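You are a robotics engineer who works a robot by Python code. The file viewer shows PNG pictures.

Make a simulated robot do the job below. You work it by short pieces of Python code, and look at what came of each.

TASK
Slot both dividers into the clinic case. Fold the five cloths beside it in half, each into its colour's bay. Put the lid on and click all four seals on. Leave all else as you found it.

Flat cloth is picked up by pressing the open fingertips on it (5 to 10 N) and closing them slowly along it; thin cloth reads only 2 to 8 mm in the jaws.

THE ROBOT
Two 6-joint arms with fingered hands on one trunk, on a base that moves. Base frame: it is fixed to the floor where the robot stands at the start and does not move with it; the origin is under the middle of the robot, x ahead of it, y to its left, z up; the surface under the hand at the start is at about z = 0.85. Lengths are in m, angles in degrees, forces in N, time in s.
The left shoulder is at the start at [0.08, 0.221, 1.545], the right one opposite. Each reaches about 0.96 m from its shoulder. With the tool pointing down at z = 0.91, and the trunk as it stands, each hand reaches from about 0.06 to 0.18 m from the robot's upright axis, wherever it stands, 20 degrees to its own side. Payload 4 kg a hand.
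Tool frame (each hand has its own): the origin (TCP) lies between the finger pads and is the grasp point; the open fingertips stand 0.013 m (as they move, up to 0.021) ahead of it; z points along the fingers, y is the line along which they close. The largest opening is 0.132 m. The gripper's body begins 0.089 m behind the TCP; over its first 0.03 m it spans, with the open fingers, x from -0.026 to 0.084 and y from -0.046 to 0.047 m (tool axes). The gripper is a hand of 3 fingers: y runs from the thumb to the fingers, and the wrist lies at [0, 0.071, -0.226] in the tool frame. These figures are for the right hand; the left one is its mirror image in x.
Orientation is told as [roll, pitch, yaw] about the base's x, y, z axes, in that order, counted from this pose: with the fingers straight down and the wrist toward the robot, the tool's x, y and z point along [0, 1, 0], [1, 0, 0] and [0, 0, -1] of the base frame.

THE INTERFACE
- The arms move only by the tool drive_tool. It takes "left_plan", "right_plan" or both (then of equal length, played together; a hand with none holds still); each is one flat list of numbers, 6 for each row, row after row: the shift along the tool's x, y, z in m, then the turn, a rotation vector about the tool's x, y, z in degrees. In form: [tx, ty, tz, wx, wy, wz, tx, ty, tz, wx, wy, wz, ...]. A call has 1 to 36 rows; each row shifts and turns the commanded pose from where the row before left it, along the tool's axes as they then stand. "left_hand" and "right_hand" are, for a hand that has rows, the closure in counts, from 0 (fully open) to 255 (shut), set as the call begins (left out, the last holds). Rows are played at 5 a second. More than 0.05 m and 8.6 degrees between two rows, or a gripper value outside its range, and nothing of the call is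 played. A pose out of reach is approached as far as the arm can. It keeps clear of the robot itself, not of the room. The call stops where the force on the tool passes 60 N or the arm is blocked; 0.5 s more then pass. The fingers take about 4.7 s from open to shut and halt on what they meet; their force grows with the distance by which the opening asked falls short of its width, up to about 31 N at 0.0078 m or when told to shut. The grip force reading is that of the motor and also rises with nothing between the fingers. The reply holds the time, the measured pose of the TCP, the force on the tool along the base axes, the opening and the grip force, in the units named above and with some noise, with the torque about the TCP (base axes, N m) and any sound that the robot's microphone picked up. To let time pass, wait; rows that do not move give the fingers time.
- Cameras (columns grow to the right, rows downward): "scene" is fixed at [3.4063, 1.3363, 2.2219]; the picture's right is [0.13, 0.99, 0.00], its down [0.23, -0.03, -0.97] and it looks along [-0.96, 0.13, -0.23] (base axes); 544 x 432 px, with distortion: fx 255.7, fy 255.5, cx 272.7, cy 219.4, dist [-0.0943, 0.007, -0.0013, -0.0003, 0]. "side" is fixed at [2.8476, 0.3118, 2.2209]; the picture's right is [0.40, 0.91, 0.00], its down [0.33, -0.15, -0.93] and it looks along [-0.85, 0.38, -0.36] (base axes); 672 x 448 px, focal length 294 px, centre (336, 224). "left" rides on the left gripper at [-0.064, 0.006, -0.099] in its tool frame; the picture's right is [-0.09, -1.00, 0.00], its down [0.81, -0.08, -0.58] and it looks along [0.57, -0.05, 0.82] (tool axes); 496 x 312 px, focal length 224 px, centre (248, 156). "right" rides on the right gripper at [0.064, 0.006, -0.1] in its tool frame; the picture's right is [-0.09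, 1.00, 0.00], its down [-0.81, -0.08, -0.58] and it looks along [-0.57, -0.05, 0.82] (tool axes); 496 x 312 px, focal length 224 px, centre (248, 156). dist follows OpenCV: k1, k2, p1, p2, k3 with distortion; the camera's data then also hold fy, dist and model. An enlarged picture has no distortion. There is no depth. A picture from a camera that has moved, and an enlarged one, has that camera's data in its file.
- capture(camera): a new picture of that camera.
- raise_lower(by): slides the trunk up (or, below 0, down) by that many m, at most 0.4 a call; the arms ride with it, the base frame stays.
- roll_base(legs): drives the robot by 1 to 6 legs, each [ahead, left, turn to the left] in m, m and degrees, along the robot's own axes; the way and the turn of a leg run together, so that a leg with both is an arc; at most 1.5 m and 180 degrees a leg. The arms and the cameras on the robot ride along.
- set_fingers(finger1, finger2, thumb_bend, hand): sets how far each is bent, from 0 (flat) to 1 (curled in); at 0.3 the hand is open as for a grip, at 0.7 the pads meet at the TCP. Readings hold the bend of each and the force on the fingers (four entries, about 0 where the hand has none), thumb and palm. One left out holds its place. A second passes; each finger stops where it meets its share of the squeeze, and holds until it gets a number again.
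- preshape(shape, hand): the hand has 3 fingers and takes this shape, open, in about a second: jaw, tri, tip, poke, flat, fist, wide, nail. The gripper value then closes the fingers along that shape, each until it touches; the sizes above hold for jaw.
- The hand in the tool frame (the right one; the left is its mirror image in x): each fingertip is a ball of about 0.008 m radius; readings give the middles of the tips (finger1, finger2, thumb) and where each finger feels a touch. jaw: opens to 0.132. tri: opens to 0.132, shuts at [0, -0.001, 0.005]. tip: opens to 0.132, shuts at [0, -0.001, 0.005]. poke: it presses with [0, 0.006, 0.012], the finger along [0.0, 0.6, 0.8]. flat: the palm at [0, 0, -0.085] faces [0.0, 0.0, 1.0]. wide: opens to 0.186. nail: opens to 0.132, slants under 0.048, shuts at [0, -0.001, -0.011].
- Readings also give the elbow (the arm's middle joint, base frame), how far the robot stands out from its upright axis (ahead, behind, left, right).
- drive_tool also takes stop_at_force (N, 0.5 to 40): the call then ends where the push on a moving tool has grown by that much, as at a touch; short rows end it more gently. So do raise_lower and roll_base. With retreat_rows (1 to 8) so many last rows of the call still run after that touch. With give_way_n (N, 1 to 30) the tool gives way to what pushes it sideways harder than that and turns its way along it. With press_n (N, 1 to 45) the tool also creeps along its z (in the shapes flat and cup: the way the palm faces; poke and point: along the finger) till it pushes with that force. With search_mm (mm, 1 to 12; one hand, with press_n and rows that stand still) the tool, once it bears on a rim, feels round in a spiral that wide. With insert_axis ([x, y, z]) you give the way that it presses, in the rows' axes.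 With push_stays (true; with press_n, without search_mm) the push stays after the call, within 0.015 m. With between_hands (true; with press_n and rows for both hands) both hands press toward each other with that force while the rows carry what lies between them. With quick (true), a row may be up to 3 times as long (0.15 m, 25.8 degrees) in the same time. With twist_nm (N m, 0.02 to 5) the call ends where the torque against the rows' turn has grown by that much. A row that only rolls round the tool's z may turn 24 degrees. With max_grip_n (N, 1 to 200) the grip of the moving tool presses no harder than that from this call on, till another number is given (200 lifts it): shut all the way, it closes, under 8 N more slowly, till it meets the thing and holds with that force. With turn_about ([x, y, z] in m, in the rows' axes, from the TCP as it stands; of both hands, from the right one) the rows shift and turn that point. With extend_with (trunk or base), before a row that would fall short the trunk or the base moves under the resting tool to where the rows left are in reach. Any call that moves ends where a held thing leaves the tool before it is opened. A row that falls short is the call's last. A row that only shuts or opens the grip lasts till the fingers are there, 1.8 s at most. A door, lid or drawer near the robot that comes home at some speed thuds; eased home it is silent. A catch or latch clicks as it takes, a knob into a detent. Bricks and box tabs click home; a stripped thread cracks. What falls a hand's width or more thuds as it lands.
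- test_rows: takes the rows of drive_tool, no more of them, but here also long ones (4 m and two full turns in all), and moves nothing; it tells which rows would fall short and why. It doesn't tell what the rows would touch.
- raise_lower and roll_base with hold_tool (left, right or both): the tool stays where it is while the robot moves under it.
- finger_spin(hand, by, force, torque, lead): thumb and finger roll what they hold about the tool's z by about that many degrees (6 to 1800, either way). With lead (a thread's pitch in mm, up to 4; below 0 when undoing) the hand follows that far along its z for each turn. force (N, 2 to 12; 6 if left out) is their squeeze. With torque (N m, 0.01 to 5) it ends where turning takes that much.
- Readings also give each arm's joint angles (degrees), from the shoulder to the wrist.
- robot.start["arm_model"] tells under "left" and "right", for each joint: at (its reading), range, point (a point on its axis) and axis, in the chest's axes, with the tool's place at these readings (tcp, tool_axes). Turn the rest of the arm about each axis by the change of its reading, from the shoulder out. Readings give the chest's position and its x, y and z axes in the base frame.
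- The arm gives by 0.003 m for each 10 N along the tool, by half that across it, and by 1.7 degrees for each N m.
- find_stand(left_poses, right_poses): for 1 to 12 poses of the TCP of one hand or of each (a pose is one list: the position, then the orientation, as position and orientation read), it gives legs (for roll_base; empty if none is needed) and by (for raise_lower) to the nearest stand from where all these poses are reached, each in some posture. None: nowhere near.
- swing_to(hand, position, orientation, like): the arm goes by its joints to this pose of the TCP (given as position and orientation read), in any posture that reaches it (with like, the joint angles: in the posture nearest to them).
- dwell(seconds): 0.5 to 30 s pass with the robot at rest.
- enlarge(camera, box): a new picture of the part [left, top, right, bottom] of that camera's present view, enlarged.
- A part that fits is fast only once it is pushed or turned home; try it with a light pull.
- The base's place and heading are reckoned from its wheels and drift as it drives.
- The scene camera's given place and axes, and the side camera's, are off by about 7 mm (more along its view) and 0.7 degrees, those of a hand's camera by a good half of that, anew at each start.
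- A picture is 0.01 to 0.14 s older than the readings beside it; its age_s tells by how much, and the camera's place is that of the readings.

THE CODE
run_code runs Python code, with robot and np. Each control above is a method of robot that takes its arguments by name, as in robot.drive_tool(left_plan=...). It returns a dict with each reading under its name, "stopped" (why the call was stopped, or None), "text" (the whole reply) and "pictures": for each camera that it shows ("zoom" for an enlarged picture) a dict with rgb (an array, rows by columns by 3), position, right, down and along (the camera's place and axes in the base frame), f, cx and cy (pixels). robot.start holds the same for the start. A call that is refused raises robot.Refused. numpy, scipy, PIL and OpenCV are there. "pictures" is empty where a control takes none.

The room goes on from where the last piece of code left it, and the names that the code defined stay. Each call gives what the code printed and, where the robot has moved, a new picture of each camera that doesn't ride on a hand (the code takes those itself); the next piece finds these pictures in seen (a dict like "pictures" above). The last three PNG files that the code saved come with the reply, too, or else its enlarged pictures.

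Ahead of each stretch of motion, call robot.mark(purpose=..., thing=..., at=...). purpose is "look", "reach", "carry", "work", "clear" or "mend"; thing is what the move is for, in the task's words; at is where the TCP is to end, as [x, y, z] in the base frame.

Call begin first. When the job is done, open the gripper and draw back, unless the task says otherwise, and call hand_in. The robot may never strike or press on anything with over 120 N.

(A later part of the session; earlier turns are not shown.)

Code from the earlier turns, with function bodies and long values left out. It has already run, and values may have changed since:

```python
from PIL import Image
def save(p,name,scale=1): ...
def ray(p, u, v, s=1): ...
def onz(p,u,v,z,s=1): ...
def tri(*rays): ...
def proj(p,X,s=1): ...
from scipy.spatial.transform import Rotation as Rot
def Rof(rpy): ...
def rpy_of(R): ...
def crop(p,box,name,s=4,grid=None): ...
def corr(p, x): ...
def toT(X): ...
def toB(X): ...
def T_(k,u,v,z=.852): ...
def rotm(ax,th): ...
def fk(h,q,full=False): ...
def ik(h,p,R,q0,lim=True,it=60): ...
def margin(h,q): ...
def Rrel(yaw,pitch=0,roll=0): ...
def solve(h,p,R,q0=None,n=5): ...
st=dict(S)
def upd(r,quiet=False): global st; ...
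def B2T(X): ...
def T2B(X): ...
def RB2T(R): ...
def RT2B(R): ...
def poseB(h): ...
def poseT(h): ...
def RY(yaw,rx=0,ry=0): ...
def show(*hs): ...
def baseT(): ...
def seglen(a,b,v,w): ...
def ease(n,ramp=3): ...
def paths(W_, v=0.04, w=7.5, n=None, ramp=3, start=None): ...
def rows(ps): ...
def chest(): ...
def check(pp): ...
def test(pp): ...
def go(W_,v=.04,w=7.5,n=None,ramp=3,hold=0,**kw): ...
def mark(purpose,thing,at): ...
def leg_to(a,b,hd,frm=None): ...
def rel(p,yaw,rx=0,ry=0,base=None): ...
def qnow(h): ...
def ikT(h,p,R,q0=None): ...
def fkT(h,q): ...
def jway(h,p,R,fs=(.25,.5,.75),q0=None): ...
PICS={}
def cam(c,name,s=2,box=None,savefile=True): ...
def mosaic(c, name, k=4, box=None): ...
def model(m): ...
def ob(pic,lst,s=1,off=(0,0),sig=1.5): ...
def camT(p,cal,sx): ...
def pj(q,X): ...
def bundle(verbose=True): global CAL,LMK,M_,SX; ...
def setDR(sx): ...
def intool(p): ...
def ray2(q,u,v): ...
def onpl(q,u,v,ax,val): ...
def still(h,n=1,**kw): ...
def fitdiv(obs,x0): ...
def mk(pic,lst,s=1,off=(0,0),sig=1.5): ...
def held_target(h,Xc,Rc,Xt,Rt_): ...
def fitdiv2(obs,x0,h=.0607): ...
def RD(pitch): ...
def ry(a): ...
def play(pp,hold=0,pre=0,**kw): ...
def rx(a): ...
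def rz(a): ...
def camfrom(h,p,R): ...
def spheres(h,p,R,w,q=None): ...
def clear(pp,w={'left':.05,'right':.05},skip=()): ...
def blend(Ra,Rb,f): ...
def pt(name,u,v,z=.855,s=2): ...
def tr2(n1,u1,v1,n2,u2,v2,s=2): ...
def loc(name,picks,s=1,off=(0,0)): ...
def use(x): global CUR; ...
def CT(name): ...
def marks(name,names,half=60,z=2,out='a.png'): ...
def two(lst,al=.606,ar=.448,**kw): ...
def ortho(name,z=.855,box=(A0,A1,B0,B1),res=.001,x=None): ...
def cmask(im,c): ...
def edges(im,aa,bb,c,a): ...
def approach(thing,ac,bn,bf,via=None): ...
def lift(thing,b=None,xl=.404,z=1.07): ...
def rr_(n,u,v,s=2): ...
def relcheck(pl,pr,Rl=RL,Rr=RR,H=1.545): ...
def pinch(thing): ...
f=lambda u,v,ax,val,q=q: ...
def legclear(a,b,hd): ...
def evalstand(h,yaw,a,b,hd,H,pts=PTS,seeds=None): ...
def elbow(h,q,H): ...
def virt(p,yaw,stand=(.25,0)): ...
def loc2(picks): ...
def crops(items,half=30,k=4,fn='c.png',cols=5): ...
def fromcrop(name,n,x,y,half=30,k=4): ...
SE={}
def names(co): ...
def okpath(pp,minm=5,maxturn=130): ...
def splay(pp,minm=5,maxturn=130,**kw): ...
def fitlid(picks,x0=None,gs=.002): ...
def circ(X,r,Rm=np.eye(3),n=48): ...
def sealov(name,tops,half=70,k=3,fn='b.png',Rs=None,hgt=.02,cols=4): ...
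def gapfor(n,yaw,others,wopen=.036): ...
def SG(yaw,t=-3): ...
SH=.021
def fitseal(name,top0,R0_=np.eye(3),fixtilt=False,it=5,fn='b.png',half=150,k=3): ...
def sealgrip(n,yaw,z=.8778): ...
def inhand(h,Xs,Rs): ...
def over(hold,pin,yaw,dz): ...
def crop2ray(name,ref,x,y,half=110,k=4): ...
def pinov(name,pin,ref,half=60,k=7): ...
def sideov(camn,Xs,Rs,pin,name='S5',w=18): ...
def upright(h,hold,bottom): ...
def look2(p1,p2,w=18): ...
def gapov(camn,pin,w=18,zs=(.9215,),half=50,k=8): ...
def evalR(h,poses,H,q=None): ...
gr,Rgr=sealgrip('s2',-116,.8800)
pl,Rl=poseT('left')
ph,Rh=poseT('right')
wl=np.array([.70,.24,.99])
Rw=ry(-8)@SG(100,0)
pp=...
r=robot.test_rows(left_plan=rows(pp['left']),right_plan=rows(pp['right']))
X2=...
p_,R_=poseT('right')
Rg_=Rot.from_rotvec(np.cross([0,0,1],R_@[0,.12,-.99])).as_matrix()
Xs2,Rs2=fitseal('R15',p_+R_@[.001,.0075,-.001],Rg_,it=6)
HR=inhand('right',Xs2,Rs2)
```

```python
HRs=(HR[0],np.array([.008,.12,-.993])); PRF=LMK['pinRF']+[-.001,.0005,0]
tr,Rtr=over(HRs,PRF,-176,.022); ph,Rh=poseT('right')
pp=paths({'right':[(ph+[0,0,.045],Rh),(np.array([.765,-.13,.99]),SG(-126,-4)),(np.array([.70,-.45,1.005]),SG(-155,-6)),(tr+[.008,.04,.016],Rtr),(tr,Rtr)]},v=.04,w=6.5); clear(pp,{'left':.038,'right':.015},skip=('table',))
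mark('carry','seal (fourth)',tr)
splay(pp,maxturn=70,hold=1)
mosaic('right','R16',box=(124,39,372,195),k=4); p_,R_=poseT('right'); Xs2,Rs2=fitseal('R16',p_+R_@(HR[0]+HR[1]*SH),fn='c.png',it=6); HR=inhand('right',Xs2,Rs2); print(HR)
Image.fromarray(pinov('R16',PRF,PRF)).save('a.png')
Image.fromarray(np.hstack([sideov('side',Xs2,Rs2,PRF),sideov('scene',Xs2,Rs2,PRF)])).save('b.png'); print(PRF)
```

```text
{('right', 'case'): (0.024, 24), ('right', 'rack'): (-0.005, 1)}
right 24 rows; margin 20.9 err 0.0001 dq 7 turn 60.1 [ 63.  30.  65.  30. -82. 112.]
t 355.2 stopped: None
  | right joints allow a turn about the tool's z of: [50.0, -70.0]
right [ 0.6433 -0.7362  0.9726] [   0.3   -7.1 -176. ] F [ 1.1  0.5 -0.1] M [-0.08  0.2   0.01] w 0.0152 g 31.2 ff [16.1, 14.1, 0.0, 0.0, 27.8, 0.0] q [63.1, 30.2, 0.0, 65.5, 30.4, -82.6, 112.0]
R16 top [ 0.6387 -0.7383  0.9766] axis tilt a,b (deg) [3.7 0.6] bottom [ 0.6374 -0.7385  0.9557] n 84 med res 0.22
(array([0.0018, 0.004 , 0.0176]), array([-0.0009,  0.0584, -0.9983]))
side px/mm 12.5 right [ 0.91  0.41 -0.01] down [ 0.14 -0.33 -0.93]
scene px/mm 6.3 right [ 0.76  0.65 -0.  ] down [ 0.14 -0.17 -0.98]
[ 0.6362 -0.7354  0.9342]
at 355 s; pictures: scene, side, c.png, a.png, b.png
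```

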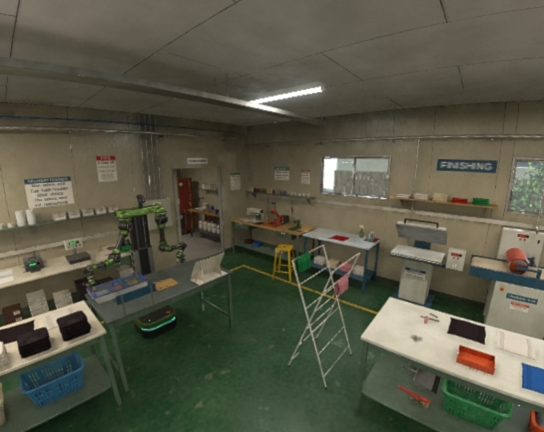

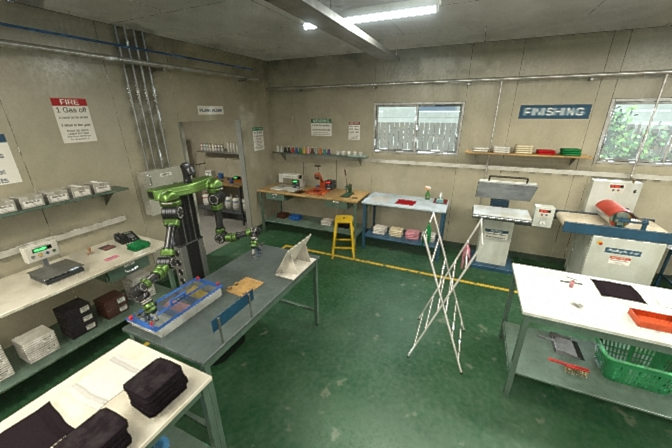

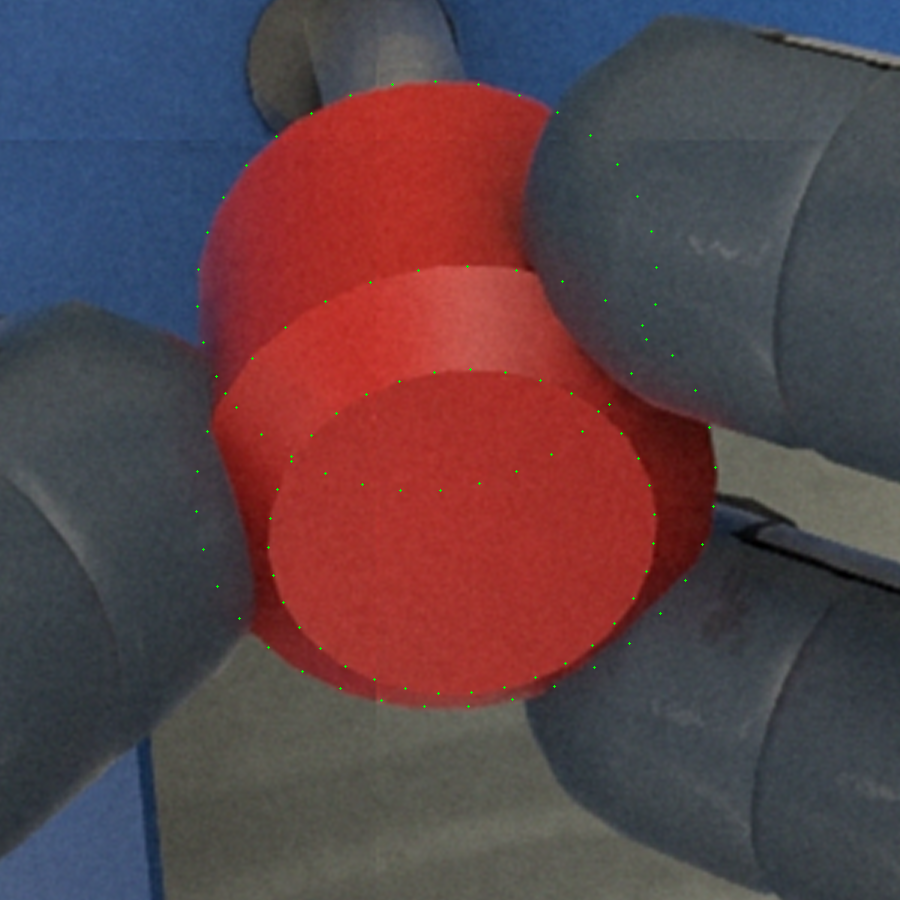

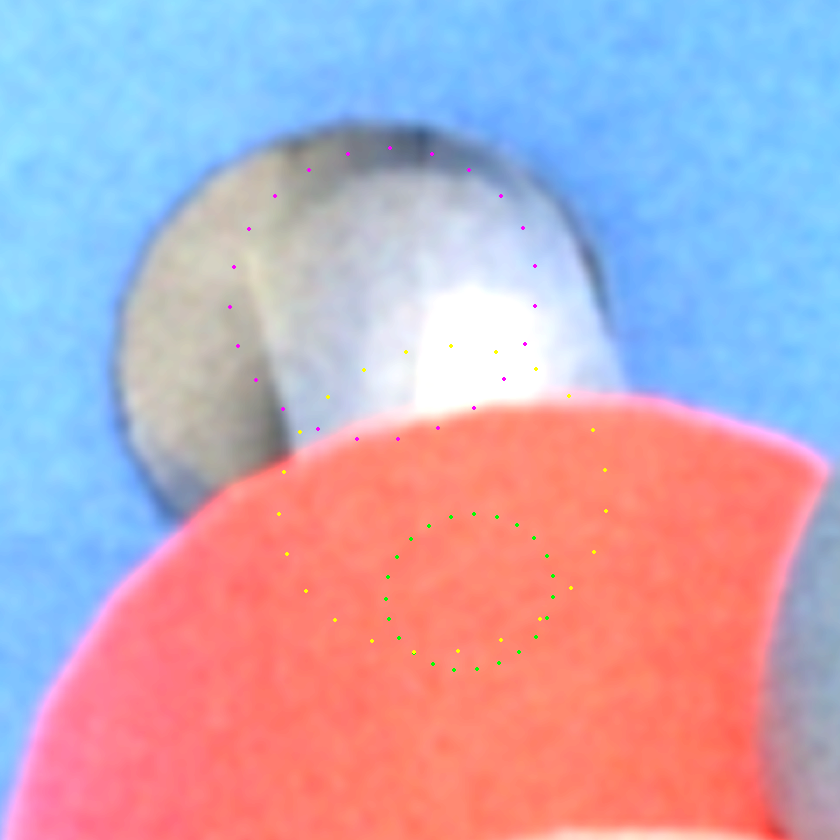

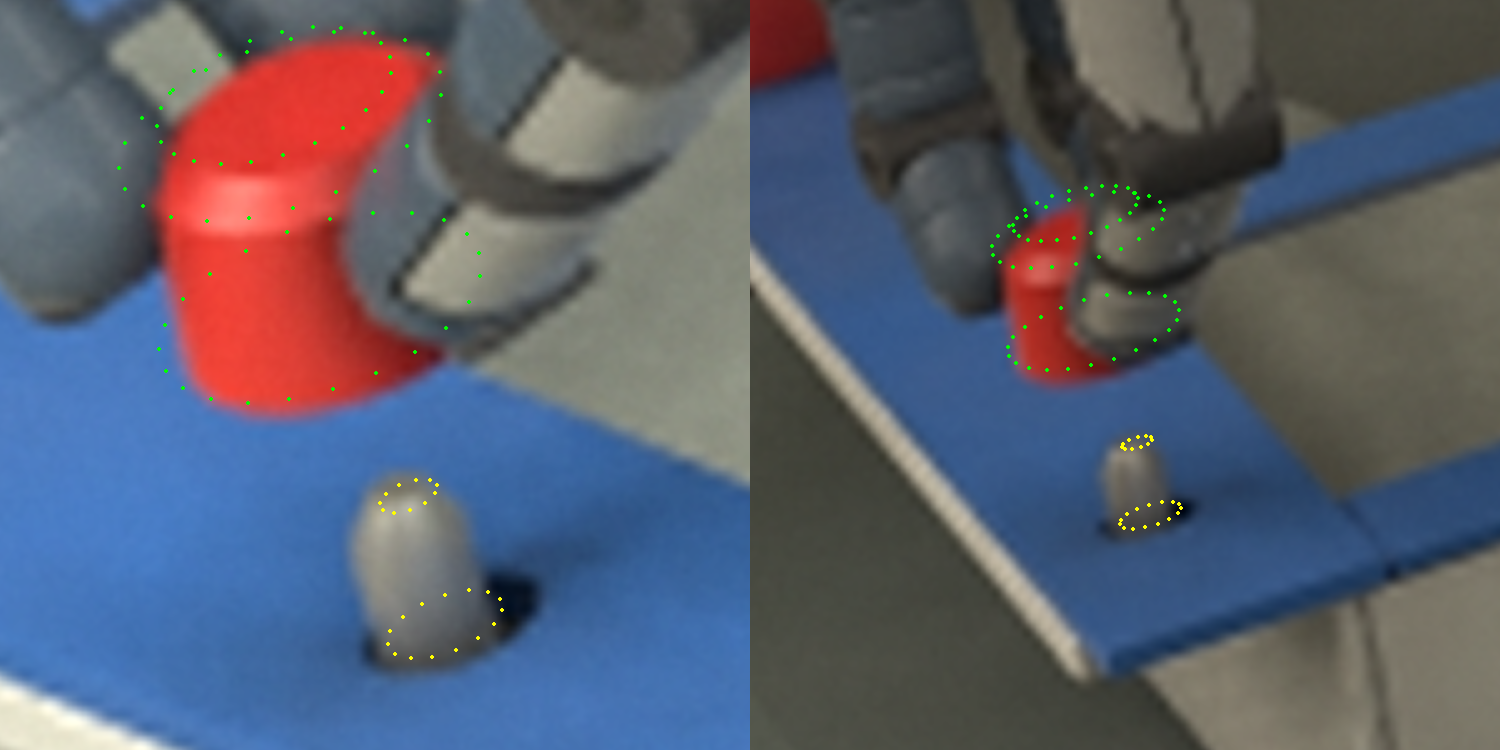

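```python
br=Xs2-Rs2@[0,0,SH]+[-.0022,.0005,0]
pp=paths({'right':[upright('right',HR,br-[0,0,.012]),upright('right',HR,br-[0,0,.031])]},v=.004,w=2,ramp=1)
mark('work','seal (push onto the far right pin)',pp['right'][-1][0])
splay(pp,maxturn=6,stop_at_force=6)
z_=(poseT('right')[0]+poseT('right')[1]@HR[0])[2]; print('seal bottom',z_)
if z_<.929:
    r=still('right',8,press_n=33,insert_axis=[float(x) for x in poseT('right')[1].T@[0,0,-1]]); print(st['right_fingertips'])
Image.fromarray(np.hstack([gapov('side',PRF)])).save('a.png')
```

```text
right 8 rows; margin 33.4 err 0.0002 dq 1 turn 3.8 [ 64.  30.  60.  35. -78. 107.]
t 357.3 stopped: None
  | right joints allow a turn about the tool's z of: [50.0, -60.0]
right [ 0.6399 -0.7354  0.9438] [   0.1   -3.2 -175.9] F [ 1.2 -0.4  4.2] M [-0.03  0.09  0.02] w 0.0155 g 30.7 ff [16.7, 14.3, 0.1, 0.0, 29.2, 0.1] q [64.9, 29.3, 0.0, 61.6, 34.9, -78.3, 107.3]
seal bottom 0.9264688353902413
t 359.2 stopped: None
  | right joints allow a turn about the tool's z of: [50.0, -50.0]
  | heard: snap
right [ 0.6419 -0.7352  0.9394] [   0.7   -3.2 -176. ] F [ 0.5  5.1 31.7] M [-0.02  0.37  0.  ] w 0.019 g 31.0 ff [21.3, 23.2, 0.1, 0.1, 36.8, 0.0] q [64.6, 30.1, 0.0, 58.9, 34.9, -76.4, 106.3]
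[[0.0123, 0.0167, 0.004], [-0.0127, 0.0153, 0.0029], [-0.0003, -0.0108, 0.0012]]
at 359 s; pictures: scene, side, a.png
```

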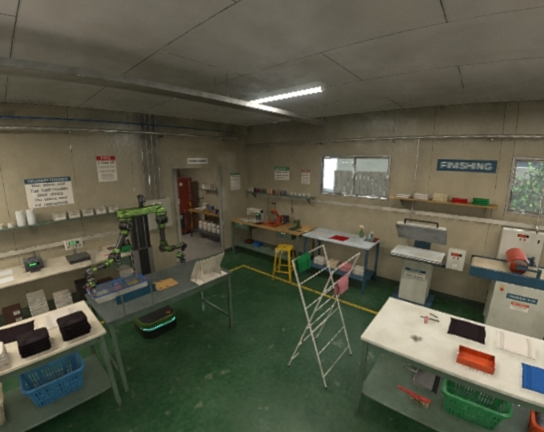

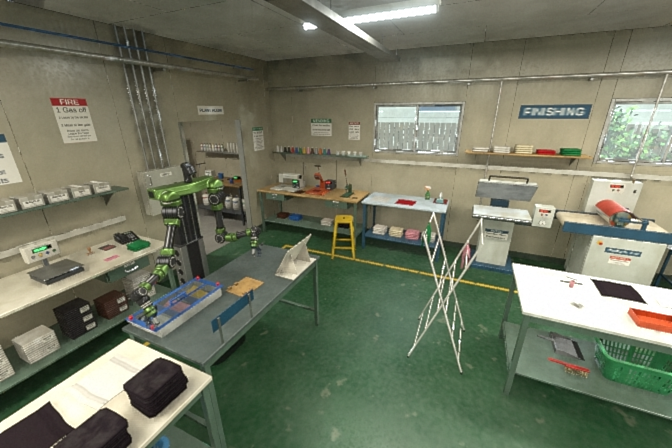

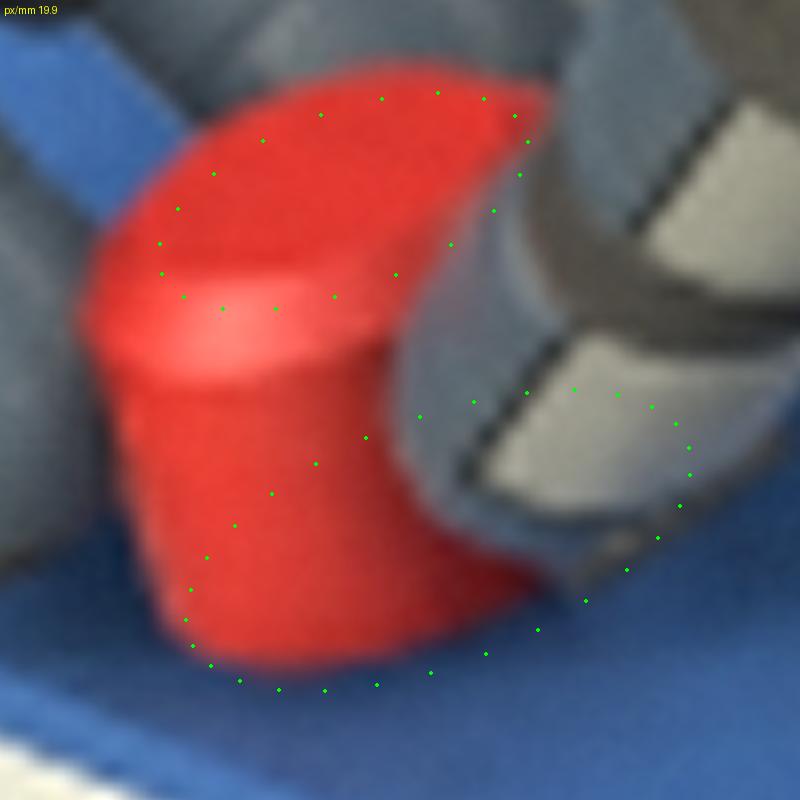

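```python
ph,Rh=poseT('right'); mark('work','seal (check with a light pull)',ph+[0,0,.003])
splay(paths({'right':[(ph+[0,0,.020],Rh)]},n=5,ramp=1),maxturn=5,hold=2); print(st['right_mean force'])
im1=gapov('side',PRF)
if st['right_force'][2]<-3:
    mark('clear','seal (far right)',[.64,-.72,1.08]); still('right',2,right_hand=180)
Image.fromarray(np.hstack([im1,gapov('side',PRF)])).save('a.png')
```

```text
right 5 rows; margin 36.2 err 0.0000 dq 1 turn 0.0 [ 64.  30.  62.  34. -79. 109.]
t 360.7 stopped: None
  | right joints allow a turn about the tool's z of: [50.0, -60.0]
right [ 0.6415 -0.7352  0.9415] [  -0.1   -3.4 -175.8] F [4.3 1.6 0. ] M [-0.02  0.19  0.02] w 0.0175 g 31.0 ff [17.3, 17.3, 0.0, 0.0, 30.6, 0.0] q [64.7, 29.4, 0.0, 61.2, 34.8, -78.2, 107.3]
[1.61, 3.9, 1.05]
at 361 s; pictures: scene, side, a.png
```

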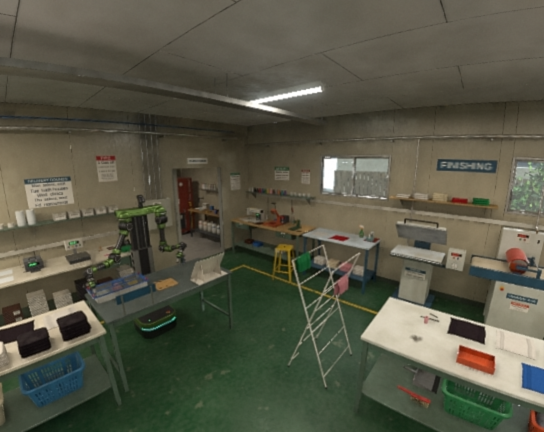

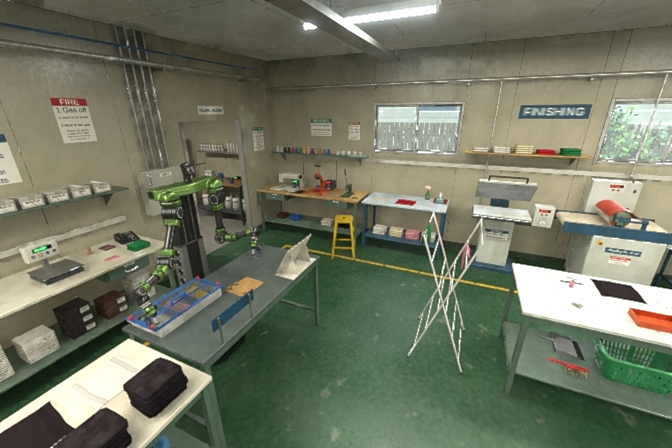

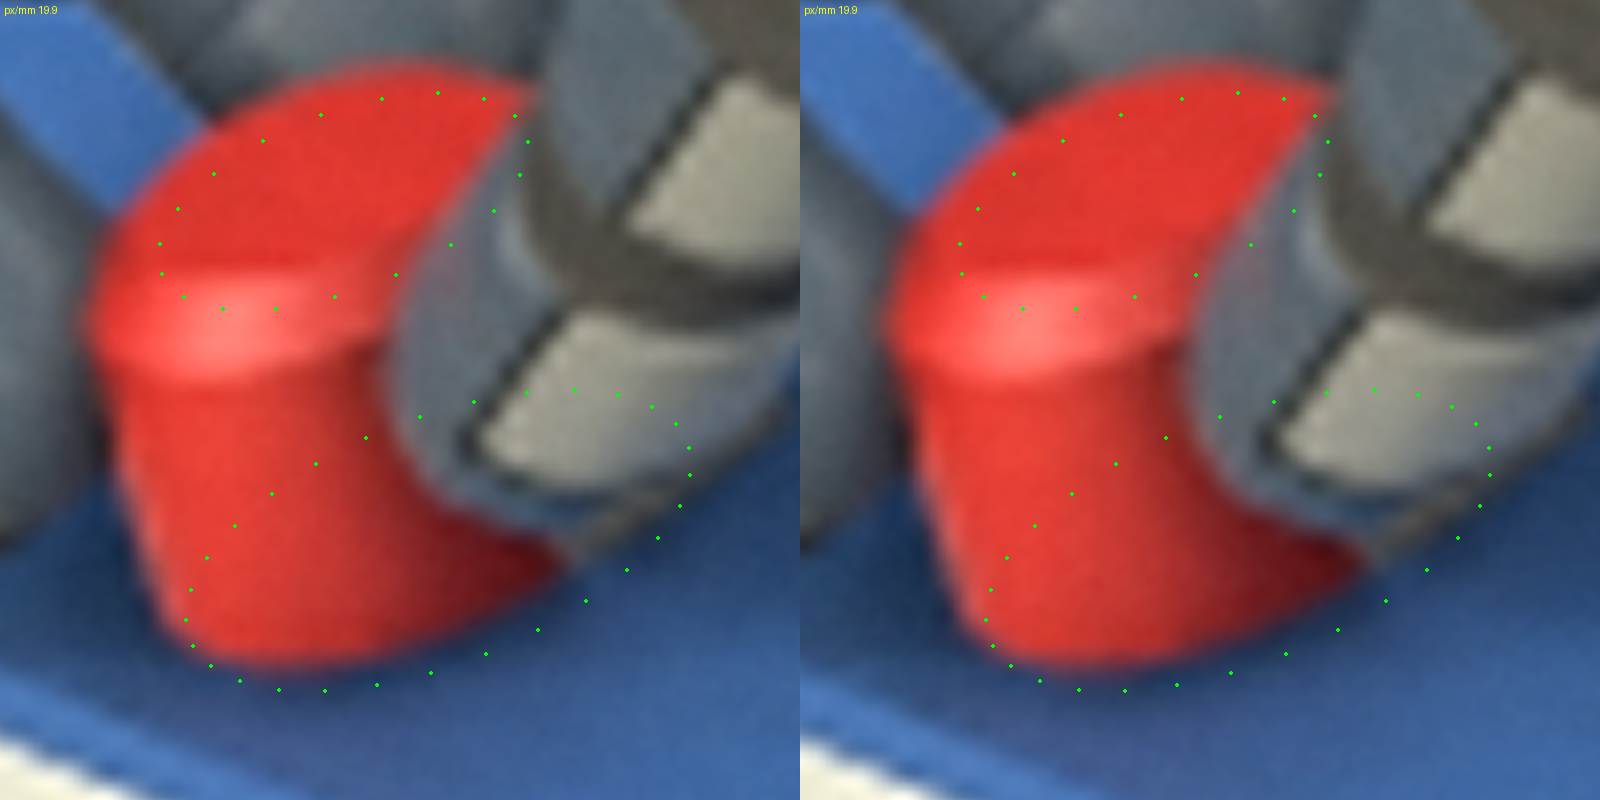

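```python
ph,Rh=poseT('right')
splay(paths({'right':[(ph+[.0007,0,.004],Rh)]},n=1,ramp=1),maxturn=5,hold=2); print(st['right_mean force'])
im1=gapov('side',PRF)
if st['right_force'][2]<-3:
    mark('clear','seal (far right)',[.64,-.72,1.08]); still('right',2,right_hand=180)
Image.fromarray(np.hstack([im1,gapov('side',PRF)])).save('a.png')
```

```text
right 1 rows; margin 36.8 err 0.0000 dq 1 turn 0.0 [ 64.  30.  61.  35. -78. 108.]
t 361.4 stopped: None
  | right joints allow a turn about the tool's z of: [50.0, -60.0]
right [ 0.6412 -0.7351  0.9421] [  -0.1   -3.4 -175.8] F [ 4.4 -0.1 -6.3] M [-0.04  0.15  0.02] w 0.0168 g 31.1 ff [17.1, 16.1, 0.0, 0.0, 29.3, 0.0] q [64.7, 29.1, 0.0, 61.9, 34.8, -78.5, 107.5]
[3.07, 3.12, -5.1]
t 364.7 stopped: None
  | right joints allow a turn about the tool's z of: [50.0, -60.0]
right [ 0.6407 -0.734   0.9425] [   0.    -3.3 -175.9] F [ 1.   0.1 -0.2] M [-0.01  0.16  0.01] w 0.04 g 0.1 ff [0.0, 0.0, 0.1, 0.1, 0.0, 0.1] q [64.7, 29.0, 0.0, 61.9, 34.8, -78.3, 107.5]
at 365 s; pictures: scene, side, a.png
```

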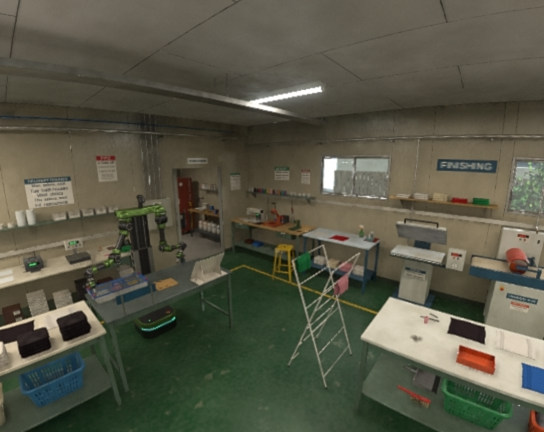

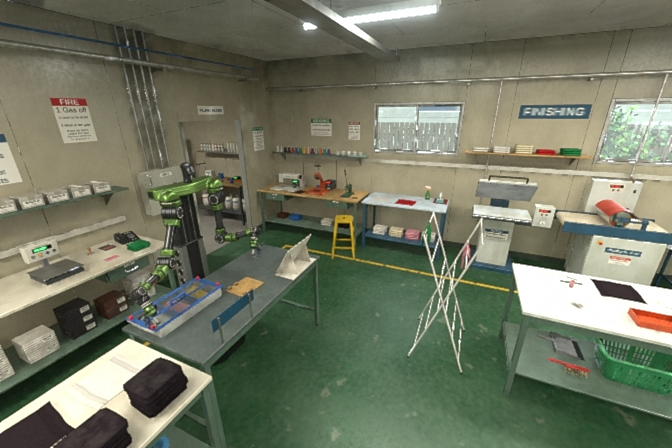

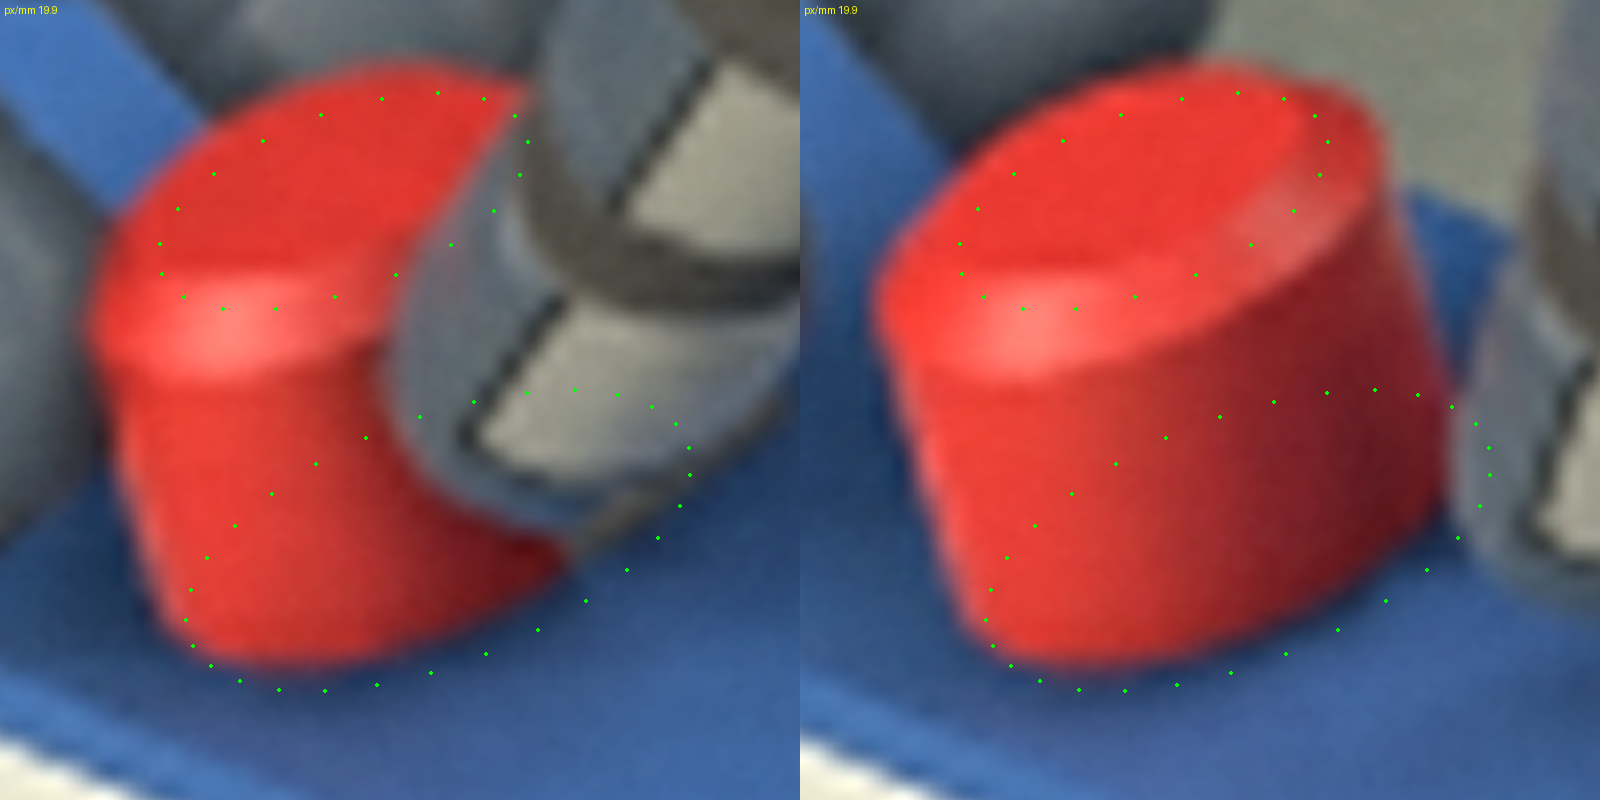

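```python
ph,Rh=poseT('right'); pl,Rl=poseT('left'); tr=np.array([.66,-.76,1.12])
pp=paths({'right':[(ph+[0,0,.05],Rh),(tr,Rh)]},v=.03); pp['left']=[(pl,Rl)]*len(pp['right'])
mark('clear','clinic case',tr)
splay(pp,maxturn=5,left_hand=110,right_hand=110)
cam('side','S1',2,box=[116,262,236,342]); cam('scene','S2',2,box=[80,255,180,335]); mosaic('right','R17'); save(PICS['R17'],'b.png',.6)
```

```text
right 8 rows; margin 18.1 err 0.0001 dq 5 turn 0.0 [ 64.  39.  75.  34. -97. 121.]
left 8 rows; margin 11.6 err 0.0000 dq 1 turn 0.0 [  18.   -7.  116.   43. -103.   92.]
t 367.6 stopped: None
  | left joints allow a turn about the tool's z of: [10.0, -80.0]
  | right joints allow a turn about the tool's z of: [50.0, -30.0]
right [ 0.6598 -0.7604  1.1231] [   0.    -3.3 -175.9] F [ 0.4 -0.  -0.6] M [0.01 0.06 0.  ] w 0.0735 g 0.1 ff [0.1, 0.0, 0.0, 0.1, 0.0, 0.0] q [64.1, 38.4, 0.0, 76.3, 34.2, -97.8, 121.4]
left [0.7008 0.2389 0.9932] [-7.7  1.2 99.8] F [1.4 1.7 1.9] M [-0.24  0.27 -0.11] w 0.0732 g 0.0 ff [0.1, 0.1, 0.0, 0.0, 0.1, 0.0] q [18.2, -7.6, 0.0, 116.8, 43.4, -103.6, 92.0]
at 368 s; pictures: scene, side, S1.png, S2.png, b.png
```

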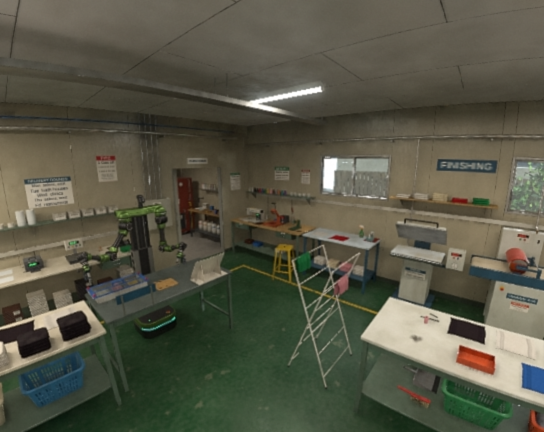

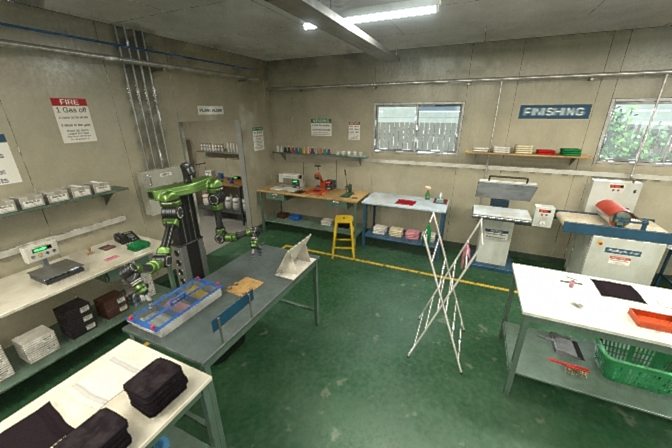

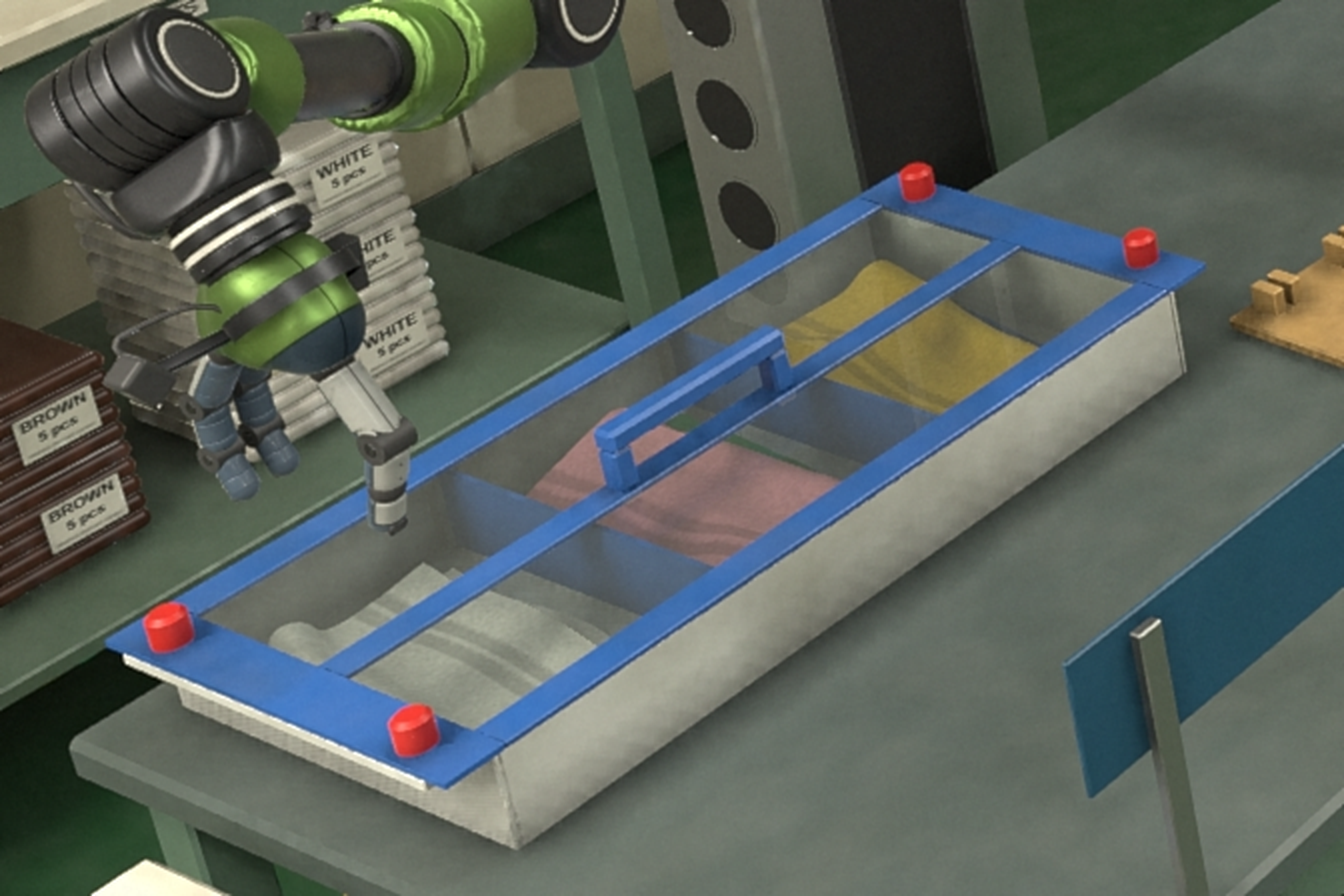

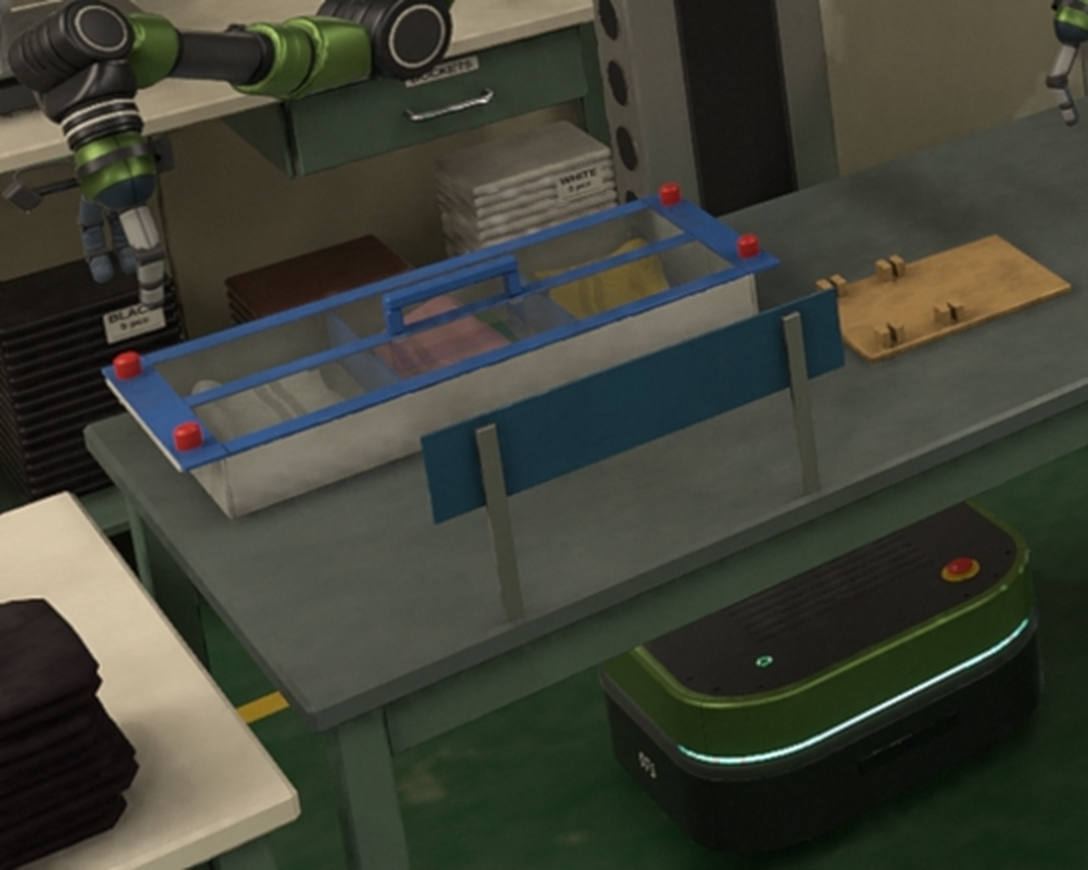

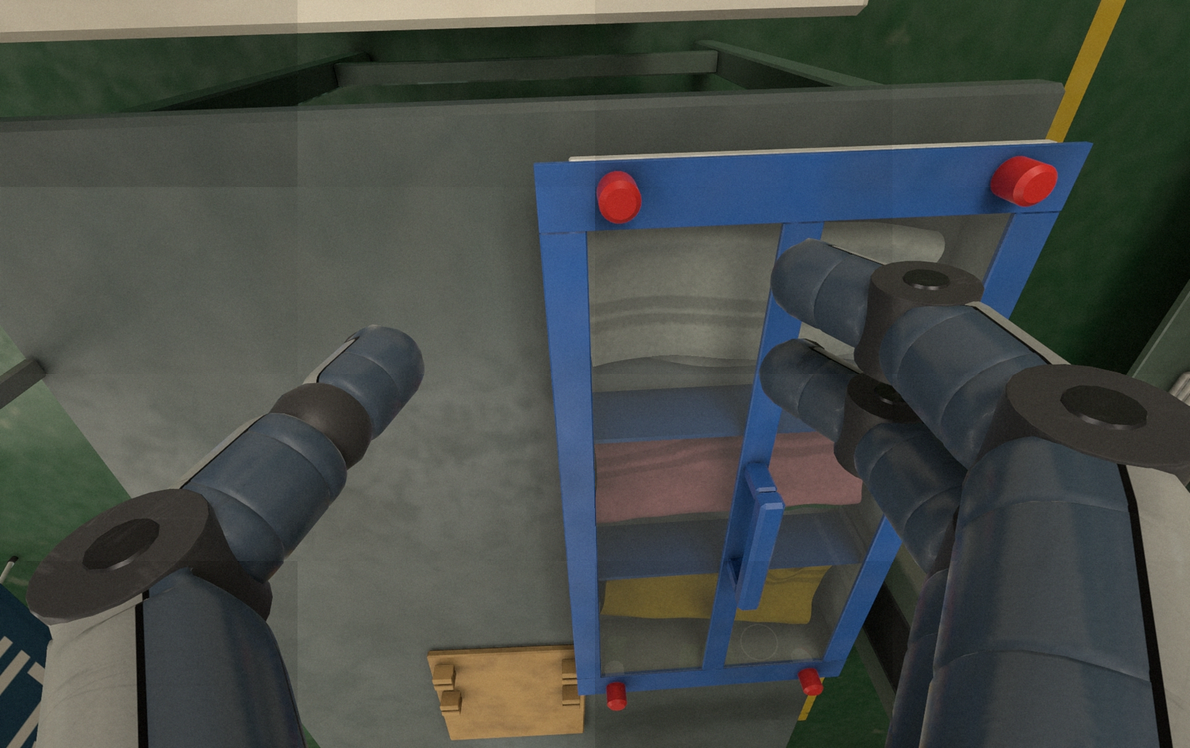

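```python
Image.fromarray(np.hstack([gapov('side',np.array(p_),half=50,k=4) for p_ in([.4155,-.7368,.9342],[.6355,-.7358,.9342],[.4155,-.1855,.9342],[.6355,-.185,.9342])])).save('a.png')
```

```text
at 368 s; pictures: a.png
```

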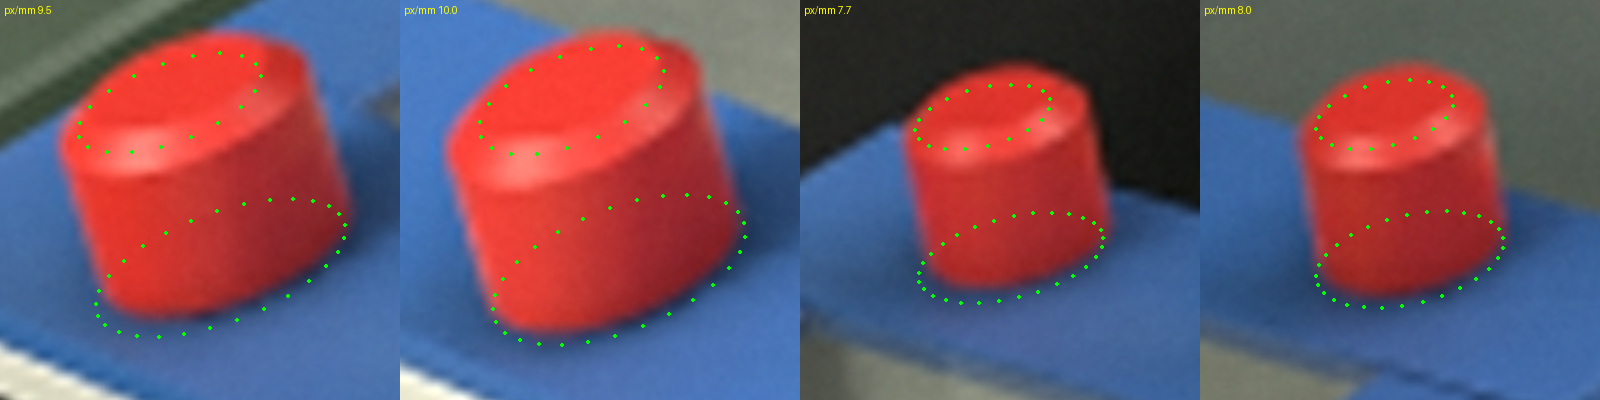

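Request:
hand_in()

```text
Handed in.
```

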